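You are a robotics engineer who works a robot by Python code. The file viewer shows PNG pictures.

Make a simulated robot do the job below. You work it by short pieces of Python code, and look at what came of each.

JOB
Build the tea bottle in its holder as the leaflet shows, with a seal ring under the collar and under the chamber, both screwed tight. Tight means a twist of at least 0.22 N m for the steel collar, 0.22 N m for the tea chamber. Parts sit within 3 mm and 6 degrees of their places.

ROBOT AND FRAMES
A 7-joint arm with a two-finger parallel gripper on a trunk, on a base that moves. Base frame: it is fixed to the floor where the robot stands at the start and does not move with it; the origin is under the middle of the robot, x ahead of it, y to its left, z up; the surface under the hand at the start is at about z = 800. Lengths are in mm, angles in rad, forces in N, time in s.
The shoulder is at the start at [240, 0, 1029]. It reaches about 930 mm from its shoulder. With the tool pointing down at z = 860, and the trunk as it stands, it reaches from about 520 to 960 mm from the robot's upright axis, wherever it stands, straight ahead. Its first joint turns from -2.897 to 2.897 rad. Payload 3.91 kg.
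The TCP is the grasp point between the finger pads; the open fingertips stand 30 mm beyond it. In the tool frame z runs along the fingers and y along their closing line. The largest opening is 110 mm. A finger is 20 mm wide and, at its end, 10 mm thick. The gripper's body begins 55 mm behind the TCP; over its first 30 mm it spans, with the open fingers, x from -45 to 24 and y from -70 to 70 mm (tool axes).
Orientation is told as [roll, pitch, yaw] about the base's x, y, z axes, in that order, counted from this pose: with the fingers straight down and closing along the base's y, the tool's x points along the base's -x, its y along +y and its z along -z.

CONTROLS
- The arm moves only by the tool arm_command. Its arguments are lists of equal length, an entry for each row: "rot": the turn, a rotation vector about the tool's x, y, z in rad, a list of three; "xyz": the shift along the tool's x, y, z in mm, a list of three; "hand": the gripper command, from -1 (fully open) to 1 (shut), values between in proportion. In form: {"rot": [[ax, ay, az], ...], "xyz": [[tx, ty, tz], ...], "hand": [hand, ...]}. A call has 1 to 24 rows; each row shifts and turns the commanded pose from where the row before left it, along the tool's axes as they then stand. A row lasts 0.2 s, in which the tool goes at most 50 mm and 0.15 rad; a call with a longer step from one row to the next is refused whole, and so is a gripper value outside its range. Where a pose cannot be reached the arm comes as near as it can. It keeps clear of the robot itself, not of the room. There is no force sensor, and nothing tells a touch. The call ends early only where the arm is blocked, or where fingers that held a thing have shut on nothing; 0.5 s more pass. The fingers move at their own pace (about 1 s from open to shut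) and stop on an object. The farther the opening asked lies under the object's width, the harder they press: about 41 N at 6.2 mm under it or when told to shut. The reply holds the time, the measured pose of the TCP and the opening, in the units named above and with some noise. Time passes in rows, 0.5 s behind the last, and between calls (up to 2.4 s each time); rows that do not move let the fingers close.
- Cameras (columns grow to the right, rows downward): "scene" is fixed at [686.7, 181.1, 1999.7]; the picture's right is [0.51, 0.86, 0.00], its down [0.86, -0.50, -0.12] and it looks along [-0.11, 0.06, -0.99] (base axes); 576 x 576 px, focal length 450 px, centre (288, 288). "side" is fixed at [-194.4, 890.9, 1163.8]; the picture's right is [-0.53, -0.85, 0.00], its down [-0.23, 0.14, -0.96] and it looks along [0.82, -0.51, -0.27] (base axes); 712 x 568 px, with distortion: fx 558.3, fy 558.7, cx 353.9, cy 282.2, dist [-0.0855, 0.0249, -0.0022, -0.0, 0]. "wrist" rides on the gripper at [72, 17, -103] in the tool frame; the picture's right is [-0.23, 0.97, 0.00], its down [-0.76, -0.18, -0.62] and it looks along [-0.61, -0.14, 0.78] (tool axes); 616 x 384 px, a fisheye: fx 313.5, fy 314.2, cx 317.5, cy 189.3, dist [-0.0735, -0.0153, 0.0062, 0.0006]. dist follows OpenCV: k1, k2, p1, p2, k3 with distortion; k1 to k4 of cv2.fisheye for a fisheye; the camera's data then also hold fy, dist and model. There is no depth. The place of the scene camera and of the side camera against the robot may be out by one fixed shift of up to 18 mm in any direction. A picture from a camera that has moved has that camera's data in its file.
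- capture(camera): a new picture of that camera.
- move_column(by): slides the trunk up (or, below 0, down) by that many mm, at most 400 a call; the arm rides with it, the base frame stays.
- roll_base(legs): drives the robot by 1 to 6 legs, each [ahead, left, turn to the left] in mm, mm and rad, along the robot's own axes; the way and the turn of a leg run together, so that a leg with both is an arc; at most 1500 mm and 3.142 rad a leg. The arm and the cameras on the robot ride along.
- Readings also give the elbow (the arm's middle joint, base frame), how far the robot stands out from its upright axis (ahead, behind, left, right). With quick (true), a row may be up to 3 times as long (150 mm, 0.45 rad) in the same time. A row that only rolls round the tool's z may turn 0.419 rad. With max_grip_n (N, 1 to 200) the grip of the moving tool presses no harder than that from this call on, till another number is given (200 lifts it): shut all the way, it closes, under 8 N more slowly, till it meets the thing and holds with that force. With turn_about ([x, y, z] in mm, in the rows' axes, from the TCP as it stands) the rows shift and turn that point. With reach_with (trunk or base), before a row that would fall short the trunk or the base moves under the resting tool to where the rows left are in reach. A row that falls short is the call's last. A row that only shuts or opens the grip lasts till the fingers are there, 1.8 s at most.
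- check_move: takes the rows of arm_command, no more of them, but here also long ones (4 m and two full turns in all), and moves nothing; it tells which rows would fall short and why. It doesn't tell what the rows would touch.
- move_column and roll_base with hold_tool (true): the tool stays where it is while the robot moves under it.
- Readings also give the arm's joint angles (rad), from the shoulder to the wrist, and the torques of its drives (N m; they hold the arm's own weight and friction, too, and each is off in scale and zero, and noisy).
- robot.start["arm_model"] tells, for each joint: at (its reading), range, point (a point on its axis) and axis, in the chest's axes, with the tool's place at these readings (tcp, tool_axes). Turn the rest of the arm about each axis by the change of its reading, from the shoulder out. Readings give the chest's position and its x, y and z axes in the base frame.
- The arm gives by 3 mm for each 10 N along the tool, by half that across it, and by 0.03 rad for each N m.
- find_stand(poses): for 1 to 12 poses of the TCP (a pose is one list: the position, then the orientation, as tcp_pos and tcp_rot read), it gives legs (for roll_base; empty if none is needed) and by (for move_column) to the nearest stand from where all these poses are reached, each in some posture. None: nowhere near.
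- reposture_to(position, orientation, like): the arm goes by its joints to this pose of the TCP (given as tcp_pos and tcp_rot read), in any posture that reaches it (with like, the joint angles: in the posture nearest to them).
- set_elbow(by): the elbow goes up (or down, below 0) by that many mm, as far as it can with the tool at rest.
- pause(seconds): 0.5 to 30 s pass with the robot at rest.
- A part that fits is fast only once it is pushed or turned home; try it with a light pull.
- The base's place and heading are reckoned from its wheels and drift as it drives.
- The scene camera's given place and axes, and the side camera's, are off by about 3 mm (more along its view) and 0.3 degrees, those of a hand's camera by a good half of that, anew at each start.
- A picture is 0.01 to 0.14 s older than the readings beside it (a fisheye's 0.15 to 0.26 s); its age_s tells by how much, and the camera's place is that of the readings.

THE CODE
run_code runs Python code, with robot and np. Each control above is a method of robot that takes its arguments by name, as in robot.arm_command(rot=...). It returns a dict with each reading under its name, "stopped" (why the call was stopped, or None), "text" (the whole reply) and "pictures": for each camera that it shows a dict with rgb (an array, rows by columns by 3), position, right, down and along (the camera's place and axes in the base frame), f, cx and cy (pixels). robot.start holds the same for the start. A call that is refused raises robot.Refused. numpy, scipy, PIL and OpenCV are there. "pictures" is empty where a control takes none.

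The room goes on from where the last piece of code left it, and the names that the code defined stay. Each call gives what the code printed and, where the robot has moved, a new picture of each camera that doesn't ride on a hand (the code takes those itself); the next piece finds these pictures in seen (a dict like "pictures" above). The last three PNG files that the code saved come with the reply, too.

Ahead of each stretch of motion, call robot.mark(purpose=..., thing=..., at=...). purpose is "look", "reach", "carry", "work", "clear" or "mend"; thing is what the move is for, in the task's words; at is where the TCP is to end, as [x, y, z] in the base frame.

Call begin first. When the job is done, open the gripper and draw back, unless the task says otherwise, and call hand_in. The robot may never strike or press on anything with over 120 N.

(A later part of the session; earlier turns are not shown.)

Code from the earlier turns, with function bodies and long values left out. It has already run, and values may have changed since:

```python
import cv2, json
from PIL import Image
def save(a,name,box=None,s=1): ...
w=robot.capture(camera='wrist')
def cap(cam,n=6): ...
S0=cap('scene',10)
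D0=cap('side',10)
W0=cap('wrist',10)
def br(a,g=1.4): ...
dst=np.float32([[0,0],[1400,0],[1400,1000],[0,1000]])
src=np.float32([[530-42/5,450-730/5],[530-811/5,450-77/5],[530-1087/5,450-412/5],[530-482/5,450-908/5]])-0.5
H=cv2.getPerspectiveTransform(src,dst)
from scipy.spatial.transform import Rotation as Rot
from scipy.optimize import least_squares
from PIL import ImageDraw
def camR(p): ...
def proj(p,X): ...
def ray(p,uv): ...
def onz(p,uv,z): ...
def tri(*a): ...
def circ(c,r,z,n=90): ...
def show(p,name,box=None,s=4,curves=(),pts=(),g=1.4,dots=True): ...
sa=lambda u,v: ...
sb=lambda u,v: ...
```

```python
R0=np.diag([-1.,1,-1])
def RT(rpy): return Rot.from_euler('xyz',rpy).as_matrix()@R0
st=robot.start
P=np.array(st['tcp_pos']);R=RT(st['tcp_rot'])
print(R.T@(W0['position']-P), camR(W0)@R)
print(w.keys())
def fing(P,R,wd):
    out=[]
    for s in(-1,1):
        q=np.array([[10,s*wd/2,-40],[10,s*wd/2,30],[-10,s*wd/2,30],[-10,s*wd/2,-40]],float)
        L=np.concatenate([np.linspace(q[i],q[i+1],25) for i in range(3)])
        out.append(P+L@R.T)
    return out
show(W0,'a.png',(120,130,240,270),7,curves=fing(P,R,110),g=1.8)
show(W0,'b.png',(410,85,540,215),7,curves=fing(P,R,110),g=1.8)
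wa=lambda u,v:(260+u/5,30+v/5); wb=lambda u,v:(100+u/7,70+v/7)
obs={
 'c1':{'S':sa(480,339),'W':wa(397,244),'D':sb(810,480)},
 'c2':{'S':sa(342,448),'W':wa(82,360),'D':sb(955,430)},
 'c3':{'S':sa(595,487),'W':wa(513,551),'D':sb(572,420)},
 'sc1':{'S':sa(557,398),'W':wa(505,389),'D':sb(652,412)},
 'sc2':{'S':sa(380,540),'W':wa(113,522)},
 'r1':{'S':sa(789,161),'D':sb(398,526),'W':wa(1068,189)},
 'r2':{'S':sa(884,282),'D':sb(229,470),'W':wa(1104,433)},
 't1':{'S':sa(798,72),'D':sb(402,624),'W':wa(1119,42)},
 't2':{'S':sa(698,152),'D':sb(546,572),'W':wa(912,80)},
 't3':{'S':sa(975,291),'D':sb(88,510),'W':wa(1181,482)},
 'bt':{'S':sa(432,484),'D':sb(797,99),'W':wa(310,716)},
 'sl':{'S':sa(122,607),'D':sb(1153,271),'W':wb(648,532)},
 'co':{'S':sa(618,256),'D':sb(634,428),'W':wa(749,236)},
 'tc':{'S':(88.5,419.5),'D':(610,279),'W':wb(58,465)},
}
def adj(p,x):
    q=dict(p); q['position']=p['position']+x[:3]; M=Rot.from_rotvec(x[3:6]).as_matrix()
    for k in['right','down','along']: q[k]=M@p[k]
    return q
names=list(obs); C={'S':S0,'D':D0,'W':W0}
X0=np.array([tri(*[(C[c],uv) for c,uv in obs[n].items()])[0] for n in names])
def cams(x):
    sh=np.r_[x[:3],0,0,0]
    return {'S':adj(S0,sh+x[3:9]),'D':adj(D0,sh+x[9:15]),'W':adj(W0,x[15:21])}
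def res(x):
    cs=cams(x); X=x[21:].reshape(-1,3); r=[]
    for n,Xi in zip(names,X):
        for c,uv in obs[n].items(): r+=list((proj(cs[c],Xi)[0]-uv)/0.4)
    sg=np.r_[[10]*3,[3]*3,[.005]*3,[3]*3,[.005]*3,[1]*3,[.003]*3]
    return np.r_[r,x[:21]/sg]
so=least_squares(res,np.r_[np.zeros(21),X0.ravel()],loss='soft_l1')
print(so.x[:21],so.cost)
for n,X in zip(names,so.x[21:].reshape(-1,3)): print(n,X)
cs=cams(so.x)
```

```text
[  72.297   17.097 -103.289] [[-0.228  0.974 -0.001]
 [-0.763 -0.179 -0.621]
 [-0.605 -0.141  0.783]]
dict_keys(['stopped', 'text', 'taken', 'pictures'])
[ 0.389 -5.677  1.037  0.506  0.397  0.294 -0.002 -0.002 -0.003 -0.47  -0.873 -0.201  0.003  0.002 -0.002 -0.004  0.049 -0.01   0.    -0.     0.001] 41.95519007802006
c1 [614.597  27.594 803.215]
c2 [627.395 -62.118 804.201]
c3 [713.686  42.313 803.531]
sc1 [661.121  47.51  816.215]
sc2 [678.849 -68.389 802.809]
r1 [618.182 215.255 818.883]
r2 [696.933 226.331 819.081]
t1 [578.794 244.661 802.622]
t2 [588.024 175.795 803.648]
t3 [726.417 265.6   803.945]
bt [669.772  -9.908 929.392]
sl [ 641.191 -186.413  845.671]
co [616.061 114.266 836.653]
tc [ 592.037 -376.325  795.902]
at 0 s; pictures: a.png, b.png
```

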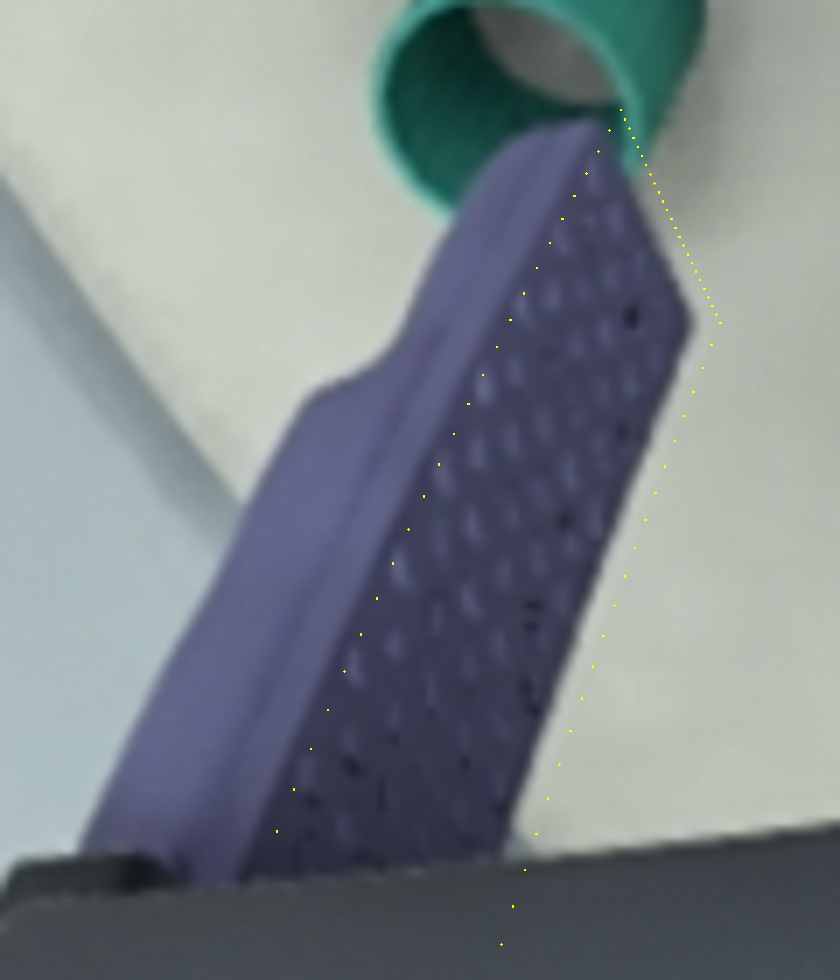

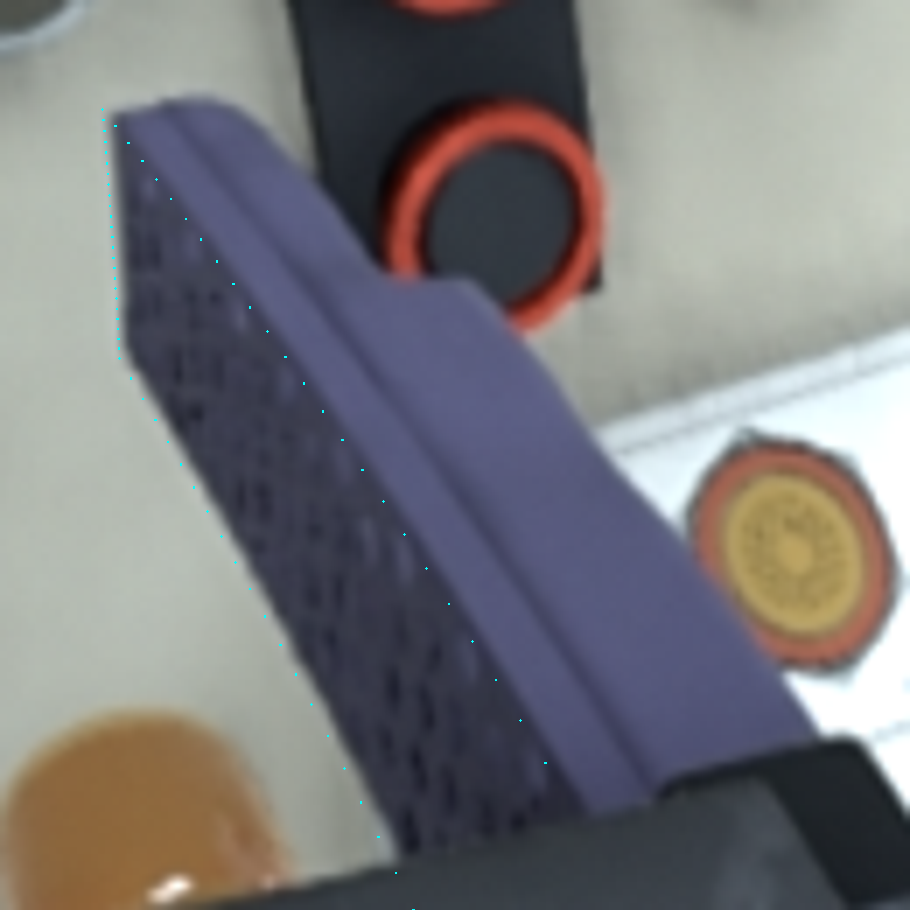

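```python
from scipy.ndimage import map_coordinates, gaussian_filter1d
S1,D1,W1=cs['S'],cs['D'],cs['W']
def rad(p,c,uvl,uvr):
    a=ray(p,[uvl,uvr]); ang=np.arccos(a[0]@a[1]); return np.sin(ang/2)*np.linalg.norm(np.array(c)-p['position'])*2
def zat(p,c,uv):
    d=ray(p,uv)[0]; t=np.linalg.norm(np.array(c[:2])-p['position'][:2])/np.linalg.norm(d[:2]); return p['position'][2]+t*d[2]
print('sleeve d',rad(D1,(641,-186,830),sb(1070,320),sb(1229,326)))
print('bottle d',rad(D1,(670,-10,880),sb(718,250),sb(857,255)),'neck',rad(D1,(670,-10,920),sb(741,120),sb(853,124)))
print('collar d',rad(D1,(616,114,810),sb(544,505),sb(716,510)),'neck',rad(D1,(616,114,830),sb(571,445),sb(697,448)))
print('ring d',rad(D1,(618,215,818),sb(313,525),sb(485,528)),rad(D1,(697,226,818),sb(150,469),sb(308,471)))
for n,a,b in [('TL',(530-42/5,450-730/5),(150+66/5,160+117/5)),('TR',(530-811/5,450-77/5),(150+947/5,160+58/5)),('BR',(530-1087/5,450-412/5),(150+1165/5,160+672/5)),('BL',(530-482/5,450-908/5),(150+292/5,160+892/5)),
 ('strainer',(340+551/5,130+143/5),(30+523/6,280+735/6)),('chamber',(340+838/5,130+692/5),(30+505/6,280+175/6)),('knob',(340+866/5,130+408/5),(30+273/6,280+135/6)),('can',(340+660/5,130+590/5),(30+754/6,280+158/6)),('green',(340+497/5,130+292/5),(30+860/6,280+412/6))]:
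    print(n,tri((S1,a),(D1,b)))
B=(670,-10)
cv=[circ(B,20,930),circ(B,25,911),circ(B,25,835),circ((641,-186.4),30,846),circ((641,-186.4),30,798),circ((616,114.3),20,837),circ((616,114.3),28,820),circ((616,114.3),28,798),circ((618.2,215.3),26,819),circ((697,226.3),26,819)]
show(D1,'a.png',(365,220,575,340),6,curves=cv)
show(W1,'b.png',(160,30,510,210),4,curves=cv,g=1.7)

Pc=np.array([555.2,12.,1094.]); Rc=R0.copy(); yawc=0.; hc=-1.
log=[]
def hv(wd): return float(np.clip(1-wd/55.,-1,1))
def mkrows(poses,P=None,R=None):
    P=Pc.copy() if P is None else P; R=Rc.copy() if R is None else R
    rot=[];xyz=[];hand=[]
    for p,Rn,h in poses:
        xyz.append((R.T@(p-P)).round(4).tolist()); rot.append(Rot.from_matrix(R.T@Rn).as_rotvec().round(6).tolist()); hand.append(float(h)); P,R=np.array(p,float),Rn
    return dict(rot=rot,xyz=xyz,hand=hand)
def report(r):
    global last
    last=r; log.append(r)
    print('t',r['time'],'tcp',r['tcp_pos'],r['tcp_rot'],'w',r['grip_width'],'err',np.array(r['tcp_pos'])-Pc,'stopped',r['stopped'])
    print('  q',r['joint angles'],'tau',r['joint torques'],'elbow',r['elbow'],'chest',r['chest position'])
def plan(way,yaw=None,h=None,v=42,w=0.14,blend=30,yr=(0,1),hr=(0,1),nmin=2):
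    # smooth path through waypoints with rounded corners; returns list of (p,yaw,h)
    pts=[Pc.copy()]+[np.array(q,float) for q in way]; path=[pts[0]]
    for i in range(1,len(pts)-1):
        a,b,c=pts[i-1:i+2]; bl=blend[i-1] if hasattr(blend,'__len__') else blend
        l1=min(bl,np.linalg.norm(a-b)*(1 if i==1 else .5)); l2=min(bl,np.linalg.norm(c-b)*(1 if i==len(pts)-2 else .5))
        A=b+(a-b)/np.linalg.norm(a-b)*l1; Cc=b+(c-b)/np.linalg.norm(c-b)*l2
        for t in np.linspace(0,1,20): path.append((1-t)**2*A+2*t*(1-t)*b+t*t*Cc)
    path.append(pts[-1]); path=np.array(path)
    s=np.r_[0,np.cumsum(np.linalg.norm(np.diff(path,axis=0),axis=1)+1e-9)]; L=s[-1]
    yaw=yawc if yaw is None else yaw; h=hc if h is None else h
    n=nmin
    while True:
        sp=np.minimum(1,np.minimum(np.arange(n)+.7,n-np.arange(n)-.3)/2.2); f=np.cumsum(sp)/sp.sum()
        fy=np.clip((f-yr[0])/(yr[1]-yr[0]),0,1); fh=np.clip((f-hr[0])/(hr[1]-hr[0]),0,1)
        if np.diff(np.r_[0,f]).max()*L<=v and np.diff(np.r_[0,fy]).max()*abs(yaw-yawc)<=w: break
        n+=1
    return [(np.array([np.interp(a*L,s,path[:,k]) for k in range(3)]),yawc+(yaw-yawc)*b,hc+(h-hc)*c) for a,b,c in zip(f,fy,fh)]
tilt=np.zeros(3)
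def toR(y): return Rot.from_rotvec(tilt).as_matrix()@RT([0,0,y])
def run(pl,**kw):
    global Pc,Rc,yawc,hc
    for i in range(0,len(pl),24):
        ch=pl[i:i+24]
        r=robot.arm_command(**mkrows([(p,toR(y),h) for p,y,h in ch]),**kw)
        Pc,yawc,hc=np.array(ch[-1][0],float),ch[-1][1],ch[-1][2]; Rc=toR(yawc)
        print('rows',len(ch),end=' '); report(r)
        if r['stopped']: print(r['text']); raise RuntimeError('stopped')
    return r
def check(pl):
    k=max(1,int(np.ceil(len(pl)/24))); q=pl[::-1][::k][::-1]
    print(len(pl),robot.check_move(**mkrows([(p,toR(y),h) for p,y,h in q]))['text'])
pl=plan([(641,-186,945),(641,-186,905)],yaw=0,h=hv(90),blend=40); check(pl)
print(robot.find_stand(poses=[[670,-10,1000,0,0,0],[480,806,850,0,0,0],[805,756,860,0,0,0],[805,756,1050,0,0,0]])['text'])
```

```text
sleeve d 61.0175430120003
bottle d 50.83251755548623 neck 40.58934757201991
collar d 58.635468094157766 neck 42.74184323795814
ring d 56.247775452868844 54.54794202861486
TL (array([ 865.231,  634.031, 1065.365]), [1.8, 1.8])
TR (array([ 926.573,  218.901, 1062.855]), [1.9, 1.9])
BR (array([775.054, 197.506, 802.884]), [0.6, 0.6])
BL (array([715.134, 614.106, 805.219]), [0.1, 0.1])
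strainer (array([484.303, 805.234, 835.622]), [0.4, 0.4])
chamber (array([809.662, 754.478, 858.651]), [3.5, 3.5])
knob (array([692.819, 821.595, 913.053]), [1.0, 1.0])
can (array([718.635, 698.717, 878.624]), [0.9, 0.9])
green (array([543.357, 717.096, 868.851]), [1.2, 1.2])
9 every row is in reach
legs: [[300.0, 300.0, 0.0]]
by: 0.0
at 0 s; pictures: scene, side, a.png, b.png
```

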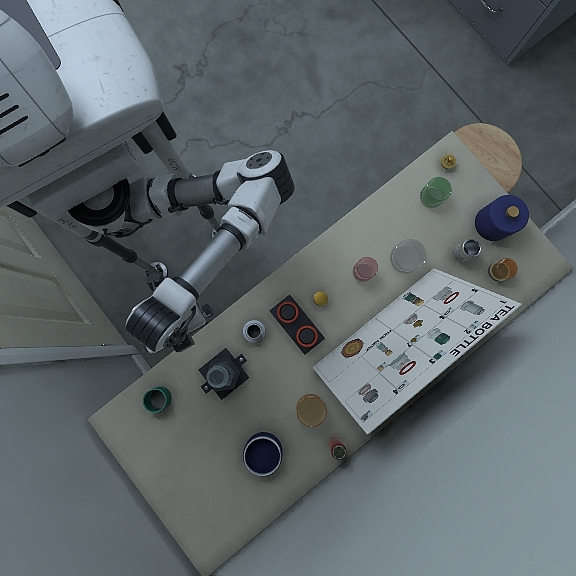

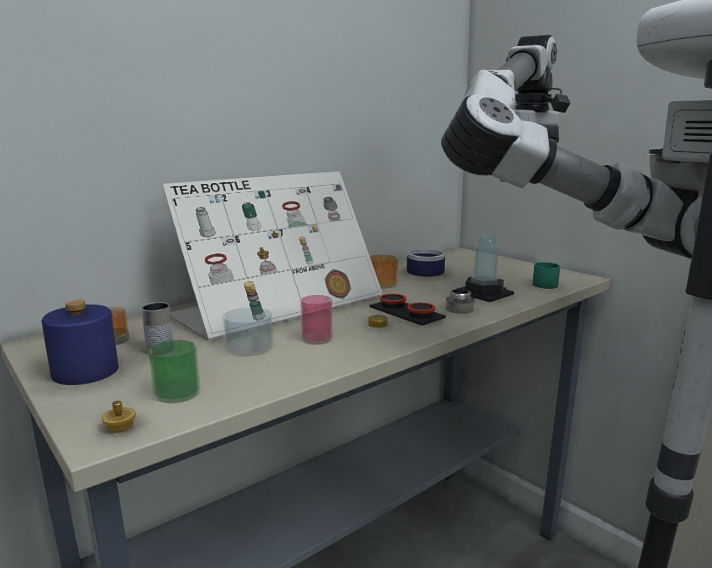

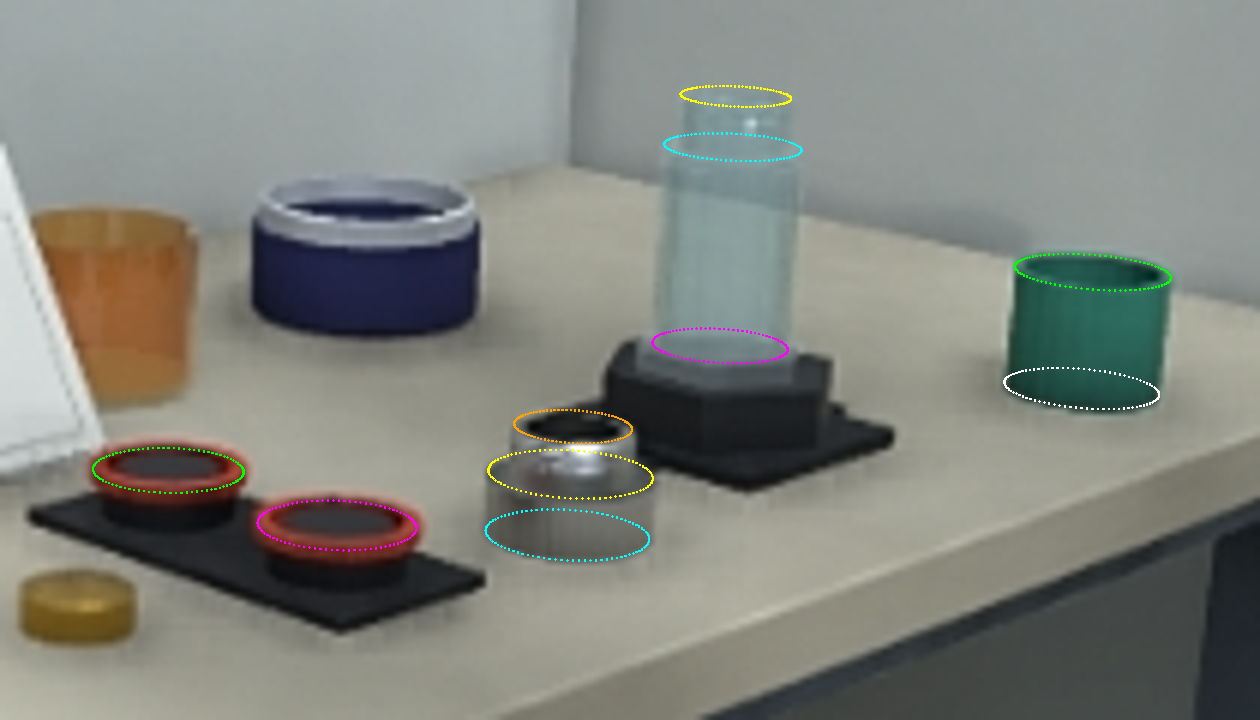

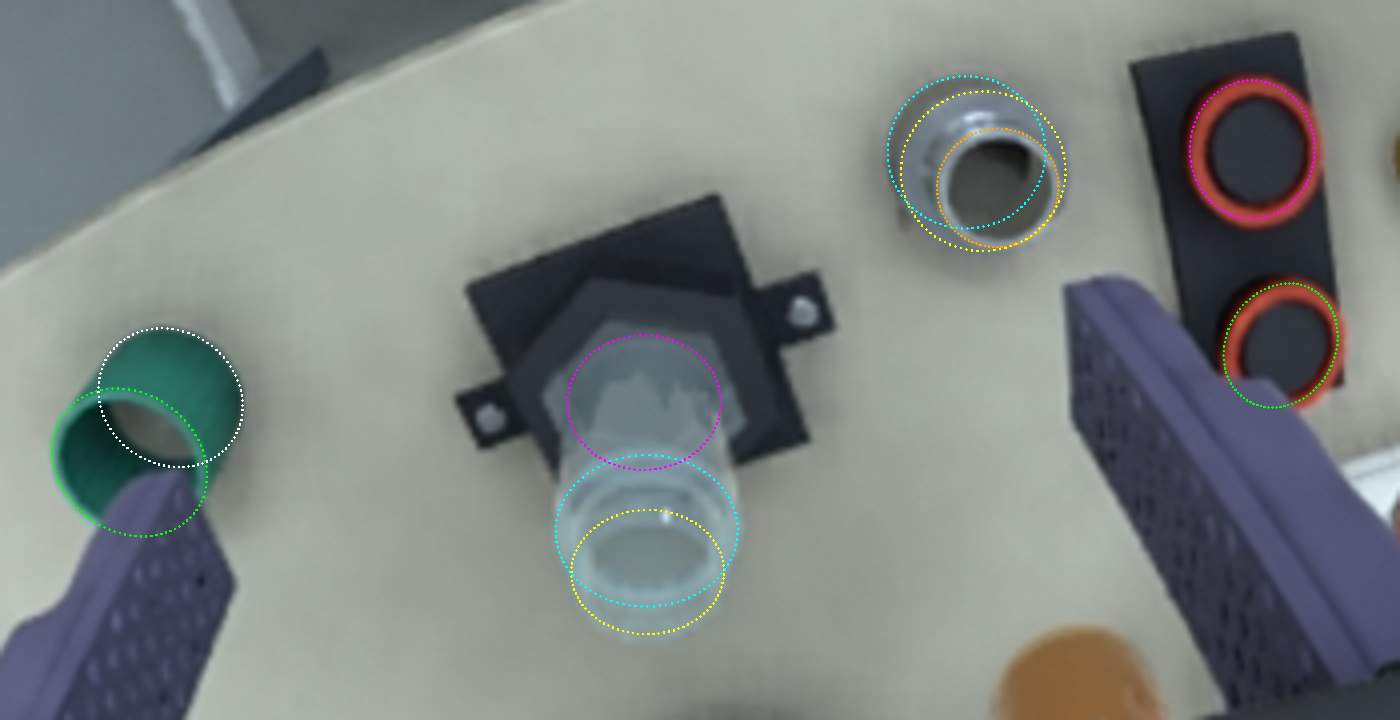

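```python
robot.mark(purpose='reach',thing='green sleeve',at=[641,-186,852])
run(plan([(641,-186,945),(641,-186,900)],yaw=0,h=hv(90),blend=40))
views=[]
def snap(tag,n=5,fixed=True):
    v=dict(tag=tag,W=cap('wrist',n),Pc=Pc.copy(),Rc=Rc.copy(),r=last)
    if fixed: v['D']=cap('side',n); v['S']=cap('scene',2)
    views.append(v); return v
V0=dict(tag='start',W=W0,Pc=np.array([555.2,12.,1094.]),Rc=R0.copy(),r=st,D=D0,S=S0); views.append(V0)
V1=snap('over sleeve')
show(V1['W'],'a.png',None,2.4,curves=cv+fing(np.array(last['tcp_pos']),RT(last['tcp_rot']),last['grip_width']),g=1.7)
```

```text
rows 9 t 2.2 tcp [640.4, -185.0, 900.3] [-0.004, 0.001, 0.0] w 90.1 err [-0.6  1.   0.3] stopped None
  q [-0.59, 1.801, 1.517, 2.002, 1.339, 1.52, 1.73] tau [-1.12, 14.59, -9.26, -0.87, 0.07, -0.09, 0.01] elbow [550.4, 168.3, 1113.5] chest [140.0, -0.1, 1028.4]
at 2 s; pictures: scene, side, a.png
```

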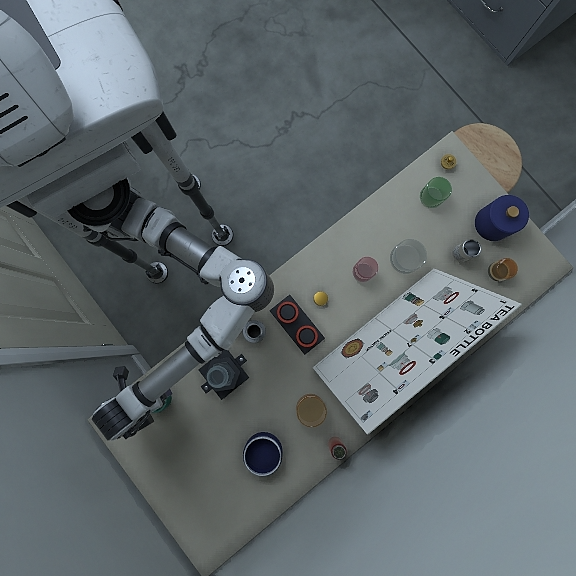

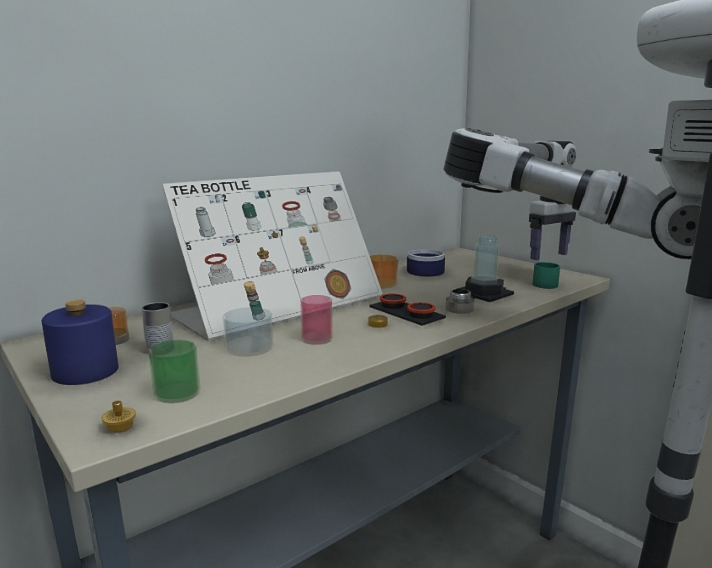

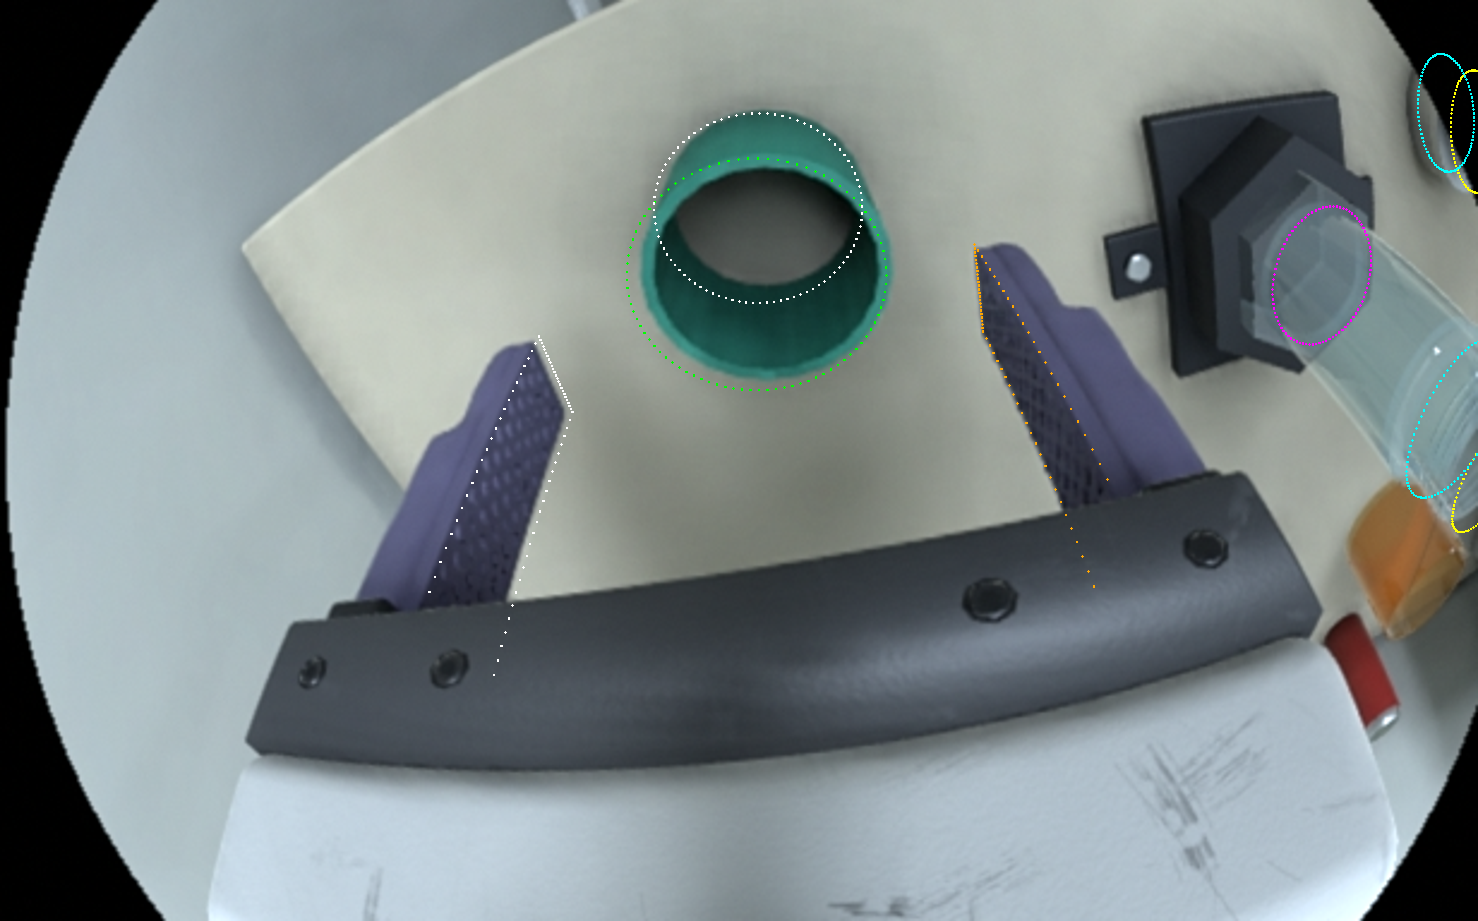

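```python
def cpts(c,r,z,a,Rm=None):
    a=np.asarray(a); q=np.stack([r*np.cos(a),r*np.sin(a),0*a],1)
    if Rm is not None: q=q@Rm.T
    return q+np.array([c[0],c[1],z])
def edges(p,X,k=3,ch=None,sign=0,thr=1.0):
    uv=proj(p,X); t=np.gradient(uv,axis=0); t/=np.linalg.norm(t,axis=1)[:,None]; n=np.stack([t[:,1],-t[:,0]],1)
    s=np.arange(-k-1,k+1.01,.1); Q=uv[:,None]+n[:,None]*s[None,:,None]
    ims=[p['rgb'][...,i] for i in range(3)] if ch is None else [p['rgb']@np.array(ch,float)]
    g=np.array([gaussian_filter1d(map_coordinates(im,[Q[...,1]-.5,Q[...,0]-.5],order=3,mode='nearest'),5,axis=1,order=1)*10 for im in ims])
    m=np.sqrt((g**2).sum(0)) if sign==0 else sign*g.sum(0)
    m=m[:,10:-10]; i=m.argmax(1); ok=(i>0)&(i<m.shape[1]-1)&(m.max(1)>thr)
    return (uv+n*s[10:-10][i][:,None])[ok]
def cres(p,uv,c,r,z):
    # pixel distance of uv from the projected circle
    X=onz(p,uv,z); a=np.arctan2(X[:,1]-c[1],X[:,0]-c[0])
    u0=proj(p,cpts(c,r,z,a)); t=proj(p,cpts(c,r,z,a+1e-3))-u0; t/=np.linalg.norm(t,axis=1)[:,None]
    d=uv-u0; return d[:,0]*t[:,1]-d[:,1]*t[:,0]
def arc(p,c,a0,a1,n=40):
    b=np.arctan2(p['position'][1]-c[1],p['position'][0]-c[0]); return b+np.radians(np.linspace(a0,a1,n))
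def showe(p,name,box,s,E=(),curves=(),g=1.7):
    show(p,name,box,s,curves=curves,g=g); im=Image.open(name); d=ImageDraw.Draw(im)
    for e in E:
        for u,v in (e-box[:2])*s: d.ellipse([u-1.5,v-1.5,u+1.5,v+1.5],fill='red')
    im.save(name)
def fitc(items,x0,prior=None,ks=(4,2.5,2),pr=True):
    # items: (cam, f(x)->(c,r,z), a0, a1, kwargs)
    x=np.array(x0,float)
    for k in ks:
        E=[]
        for p,f,a0,a1,kw in items:
            c,r,z=f(x); E.append(edges(p,cpts(c,r,z,arc(p,c,a0,a1,max(6,int(abs(a1-a0)/5)))),k=k*kw.get('ks',1),**{a:b for a,b in kw.items() if a!='ks'}))
        def rs(x):
            r=[cres(it[0],e,*it[1](x)) for it,e in zip(items,E) if len(e)]
            if prior is not None: r.append(np.array(prior(x)))
            return np.concatenate(r)
        x=least_squares(rs,x,loss='soft_l1',f_scale=.3).x
    if pr: print(x,'med',[(len(e),round(float(np.median(np.abs(cres(it[0],e,*it[1](x))))),2)) for it,e in zip(items,E) if len(e)])
    return x,E
p=V1['W']; gch=dict(ch=[-1,1,0])
items=[(p,lambda x:(x[:2],x[2],x[4]),80,280,{}),(p,lambda x:(x[:2],x[2],x[5]),-60,60,{}),(p,lambda x:(x[:2],x[3],x[4]),-90,90,{}),(p,lambda x:(x[:2],x[3],x[5]),130,230,{}),
       (W0,lambda x:(x[:2],x[2],x[5]),-70,70,dict(ks=.7)),(W0,lambda x:(x[:2],x[2],x[4]),90,170,dict(ks=.7))]
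x,E=fitc(items,[639,-184,29.5,26.5,844,798],ks=(4,3,2,2))
showe(p,'a.png',(250,35,390,170),7,E,[circ(x,x[2],x[4]),circ(x,x[2],x[5]),circ(x,x[3],x[4])])
show(p,'b.png',(450,25,616,230),6,g=2.2)
print(p['position'],p['right'],p['down'],p['along'])
print(np.array(last['tcp_pos'])+RT(last['tcp_rot'])@[72,17,-103])
```

```text
[ 638.658 -183.512   28.553   25.496  847.887  800.678] med [(40, 0.2), (24, 0.1), (36, 0.11), (20, 0.1), (28, 0.15), (14, 0.84)]
[ 569.  -167.6 1002.4] [ 0.229  0.973 -0.004] [ 0.762 -0.177  0.624] [ 0.606 -0.145 -0.782]
[ 568.503 -167.588 1003.303]
at 2 s; pictures: a.png, b.png
```

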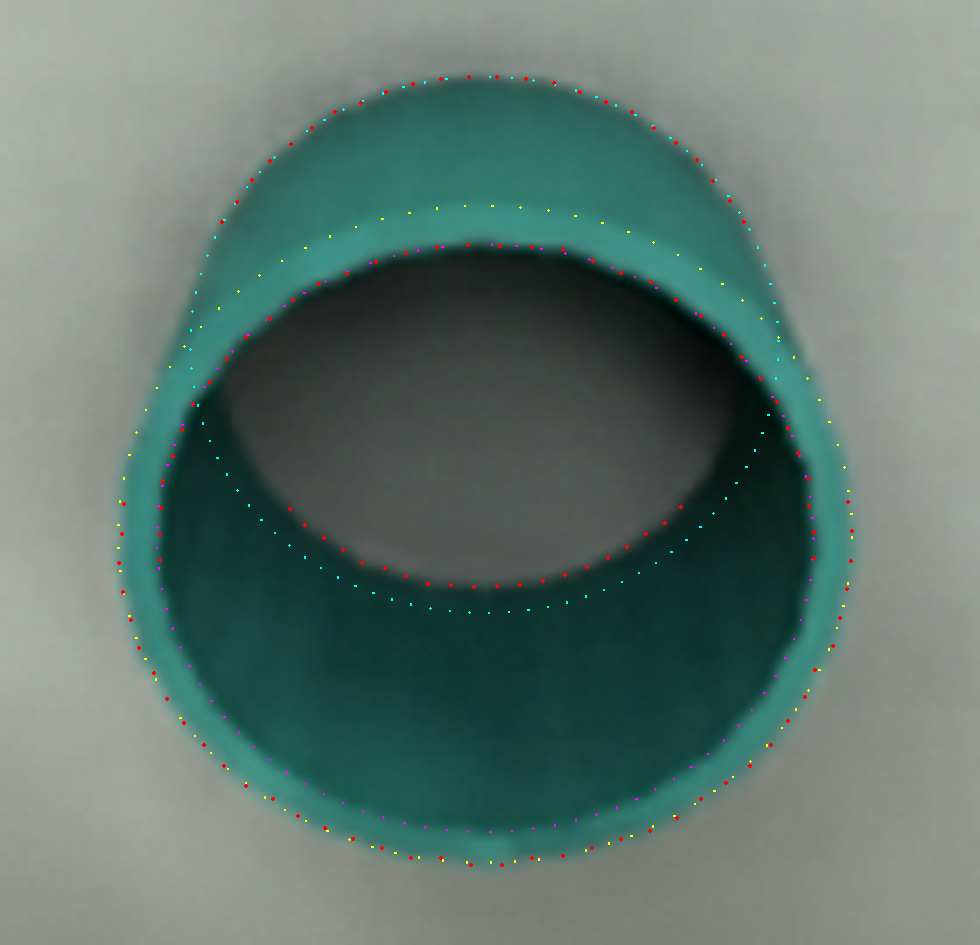

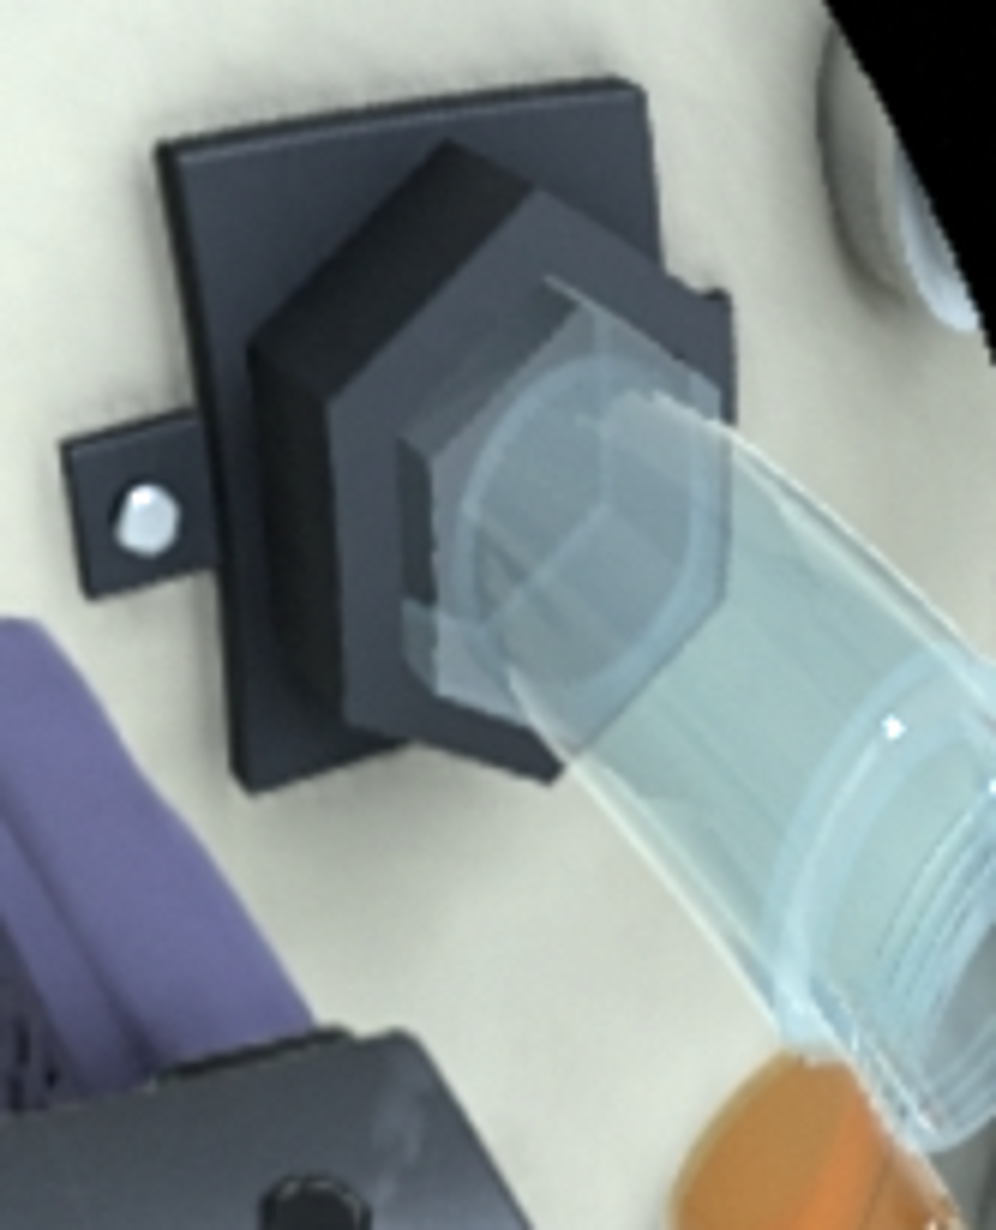

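```python
v1=lambda u,v:(450+u/6,25+v/6)
hx=[(V1['W'],0,v1(537,187)),(V1['W'],1,v1(330,404)),(V1['W'],2,v1(346,721)),(V1['W'],3,v1(552,783)),(W0,0,wa(243,345)),(W0,-1,wa(418,371)),(W0,-2,wa(480,527)),(W0,1,wa(127,487))]
def hres(x): return np.concatenate([proj(p,cpts(x[:2],x[2],x[3],[x[4]+k*np.pi/3]))[0]-uv for p,k,uv in hx])
s_=least_squares(hres,[670,-10,45,828,3.3]); print(s_.x,s_.fun)
print(tri((V1['W'],v1(597,304)),(W0,wa(262,402))),tri((V1['W'],v1(433,458)),(W0,wa(180,500))))
robot.mark(purpose='reach',thing='green sleeve',at=[639,-183,856])
pl=plan([(639,-183.2,856)],h=hv(72),v=25)
pl+= [(pl[-1][0],0,1.0)]
run(pl,max_grip_n=20)
V2=snap('sleeve gripped')
show(V2['W'],'a.png',None,2.4,curves=[circ(x,x[2],x[4]),circ(x,x[2],x[5])]+fing(np.array(last['tcp_pos']),RT(last['tcp_rot']),last['grip_width']),g=1.7)
```

```text
[671.797 -10.719  46.184 822.53    3.281] [ 0.658  0.376 -0.326  0.938 -0.057  1.008 -0.294  1.426 -0.511 -0.259 -0.048 -0.257 -1.472 -2.306  1.379 -3.679]
(array([638.451, -14.51 , 832.489]), [0.8, 0.8]) (array([659.767, -41.992, 831.865]), [2.1, 2.1])
rows 3 t 4.1 tcp [640.1, -180.9, 855.9] [-0.002, 0.003, 0.001] w 58.0 err [ 1.1  2.3 -0.1] stopped None
  q [-0.593, 1.751, 1.599, 2.028, 1.417, 1.466, 1.717] tau [-0.83, 13.98, -8.71, -0.45, -0.03, -0.07, 0.05] elbow [552.9, 170.0, 1092.7] chest [140.0, 0.0, 1028.4]
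at 4 s; pictures: scene, side, a.png
```

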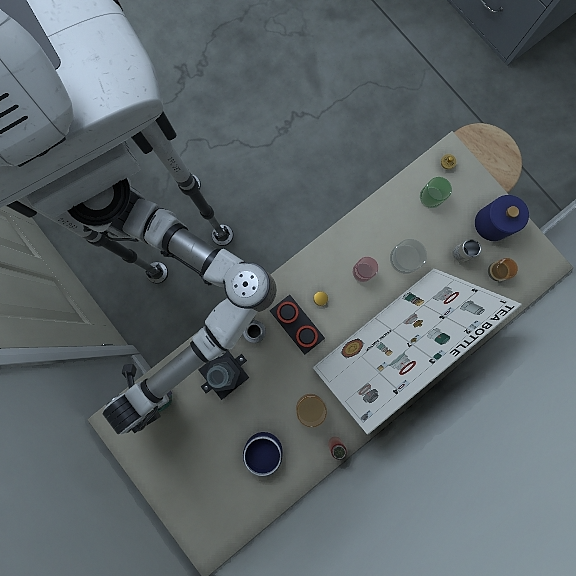

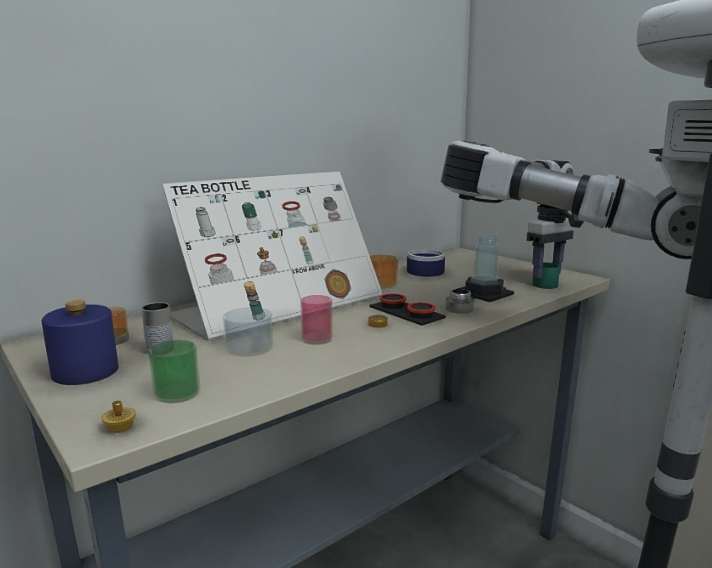

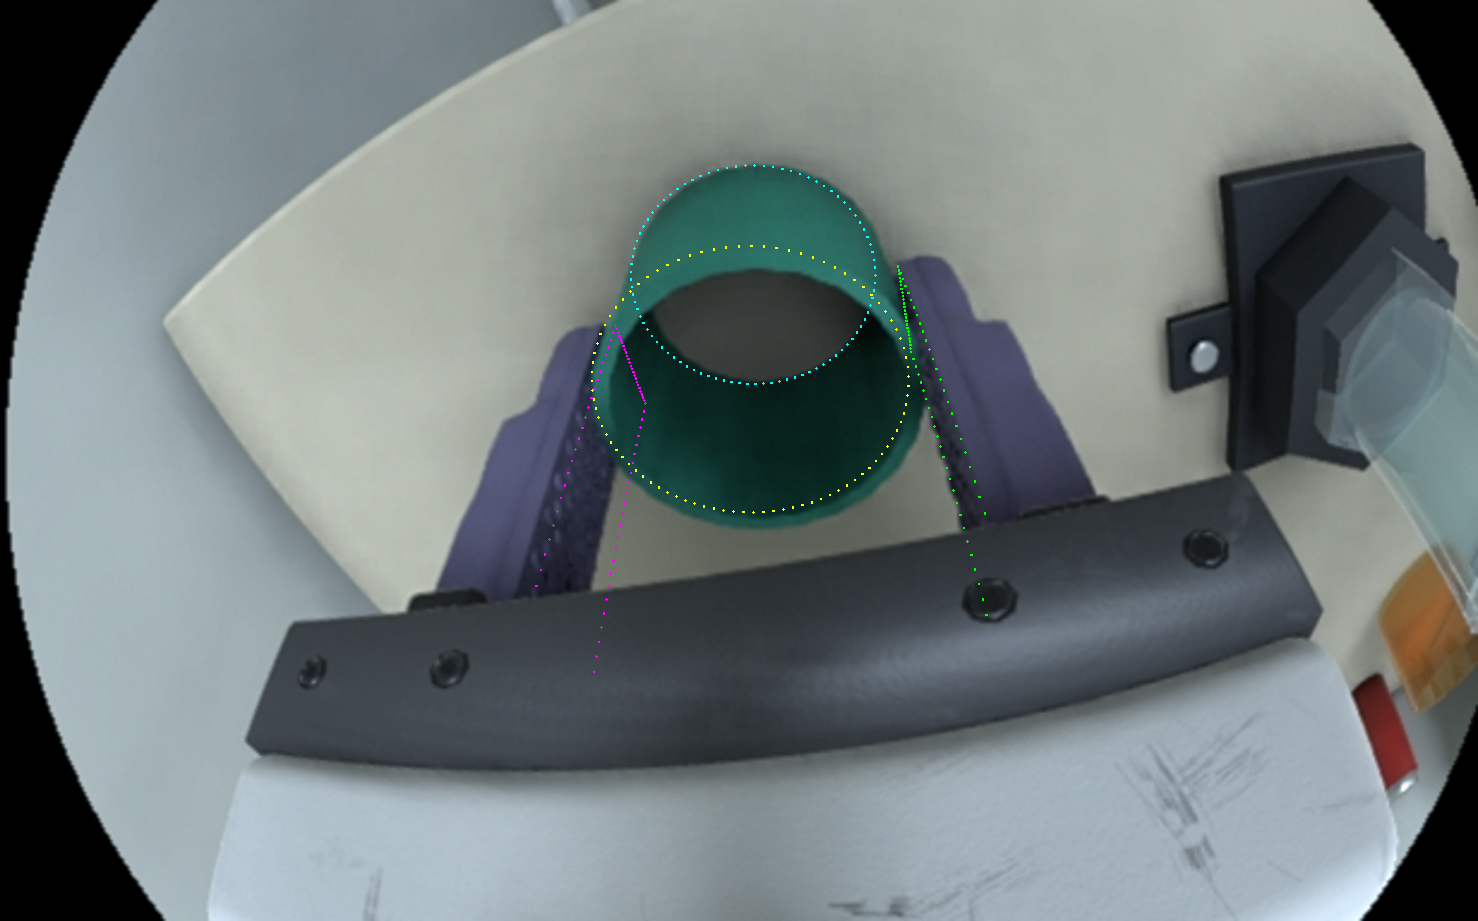

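```python
print(V2['W']['position'])
V2=snap('sleeve gripped rest')
p=V2['W']
TC=np.array([72.,17.,-103.]); RCam=camR(W0)@RT([0,0,0])
for i in range(3):
    q=robot.capture(camera='wrist')['pictures']['wrist']; print(q['position'],q['right'],q['down'],q['along'],q['age_s'])
items=[(p,lambda x:(x[:2],x[2],x[4]),130,230,{}),(p,lambda x:(x[:2],x[2],x[5]),-60,60,{}),(p,lambda x:(x[:2],x[3],x[4]),-120,120,{}),(p,lambda x:(x[:2],x[3],x[5]),130,230,{})]
x,E=fitc(items,[639,-182,29,26,851,800],prior=lambda x:[(x[2]-29.2)*100],ks=(5,3,2,2))
showe(p,'a.png',(230,55,400,230),6,E,[circ(x,x[2],x[4]),circ(x,x[2],x[5]),circ(x,x[3],x[4])])
show(p,'b.png',(470,45,616,230),6,g=2.2)
show(V2['D'],'c.png',(460,200,600,320),8)
```

```text
[ 566.5 -164.2  959.3]
[ 566.5 -164.2  959.3] [ 0.227  0.974 -0.002] [ 0.764 -0.177  0.621] [ 0.604 -0.143 -0.784] 0.235
[ 566.5 -164.2  959.3] [ 0.227  0.974 -0.002] [ 0.764 -0.177  0.621] [ 0.604 -0.143 -0.784] 0.235
[ 566.5 -164.2  959.3] [ 0.227  0.974 -0.002] [ 0.764 -0.177  0.621] [ 0.604 -0.143 -0.784] 0.235
[ 638.667 -181.79    29.2     26.139  852.484  803.683] med [(20, 0.2), (24, 0.2), (48, 0.2), (20, 0.15)]
at 4 s; pictures: a.png, b.png, c.png
```

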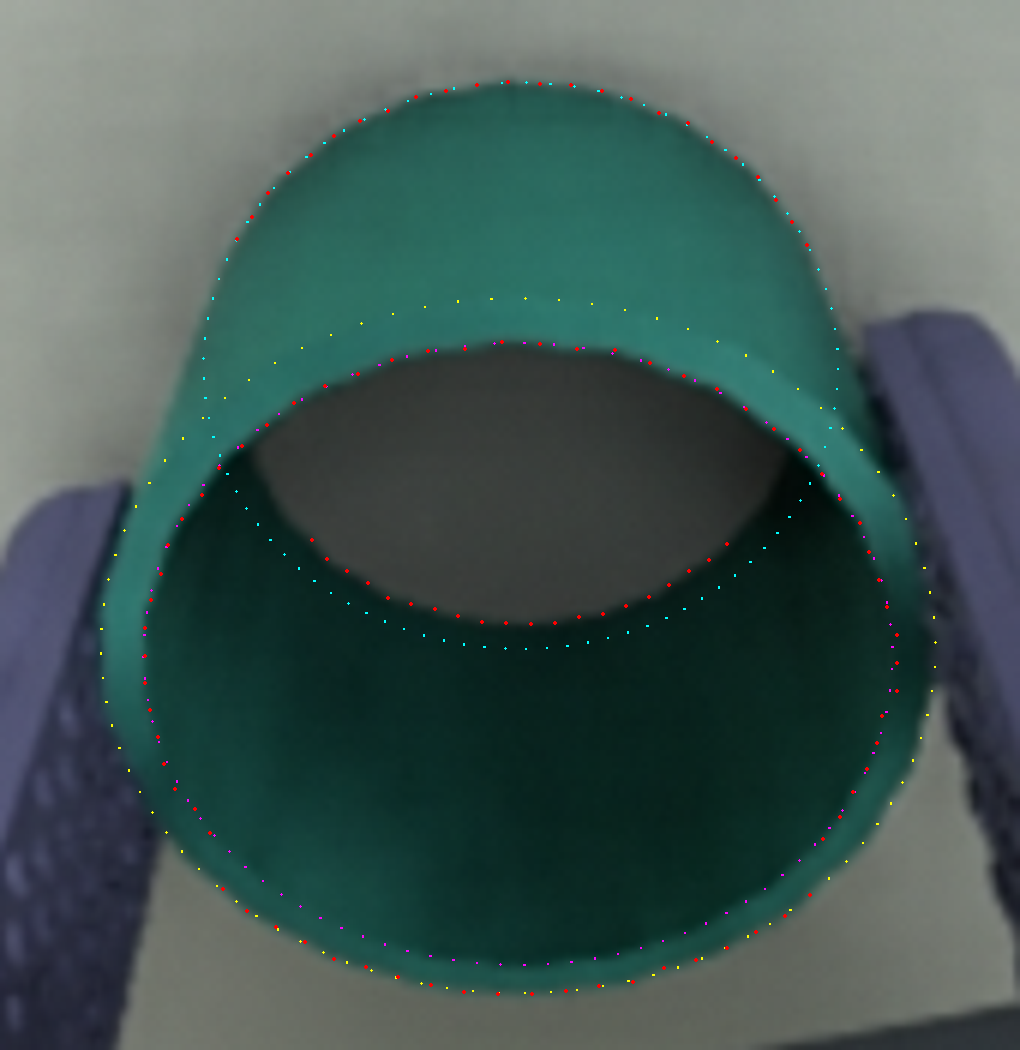

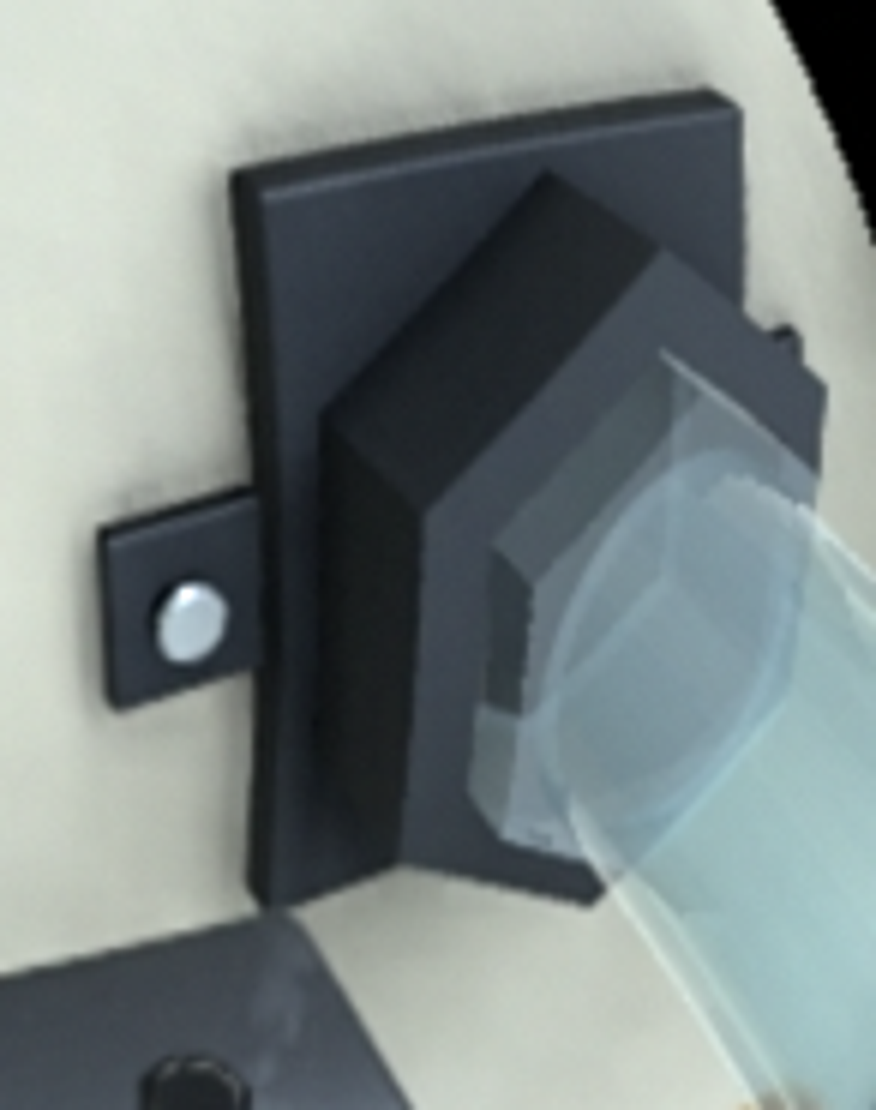

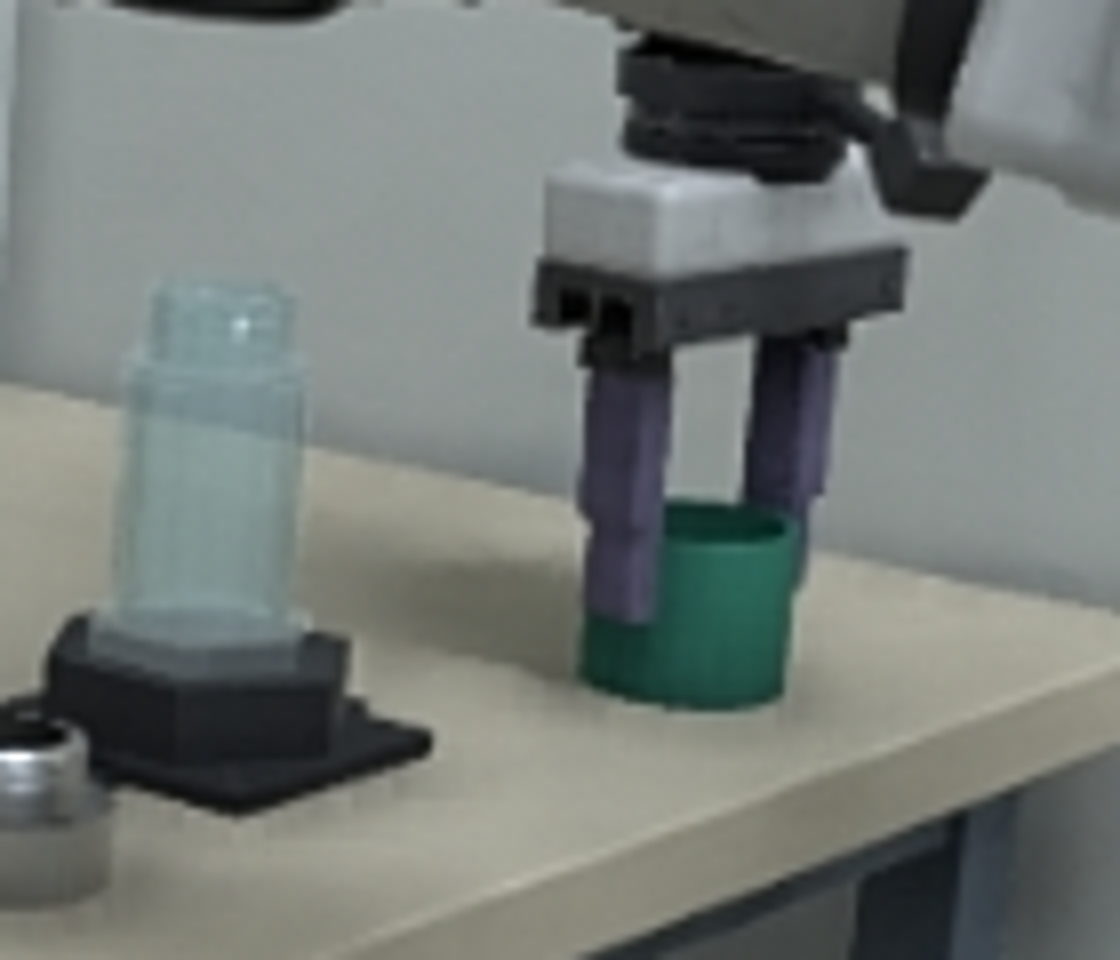

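```python
def settle(pl,n=1): return pl+[pl[-1]]*n
robot.mark(purpose='carry',thing='green sleeve',at=[668.5,-10,892])
run(settle(plan([(639,-183.2,1004),(668.5,-11,1004)],yaw=0.3,blend=100)))
V3=snap('sleeve over bottle')
B=np.array([670.5,-9.5])
def hexc(c,R,z,a0,n=6):
    V=cpts(c,R,z,a0+np.arange(n+1)*2*np.pi/n); return np.concatenate([np.linspace(V[i],V[i+1],15) for i in range(n)])
cvb=lambda B:[circ(B,20,932),circ(B,25,912),circ(B,25,836),hexc(B,45.5,827,3.281)]
show(V3['W'],'a.png',(200,0,440,240),5,curves=cvb(B),g=2)
show(V3['D'],'b.png',(430,150,550,310),7)
```

```text
rows 10 t 6.3 tcp [667.7, -10.3, 1006.0] [0.001, -0.002, 0.298] w 58.2 err [-0.8  0.7  2. ] stopped None
  q [-1.011, 1.861, 1.278, 1.946, 1.192, 1.724, 1.838] tau [-0.26, 13.46, -8.74, -2.04, -0.01, -0.12, -0.02] elbow [449.1, 271.8, 1142.2] chest [139.9, 0.1, 1028.4]
at 6 s; pictures: scene, side, a.png, b.png
```

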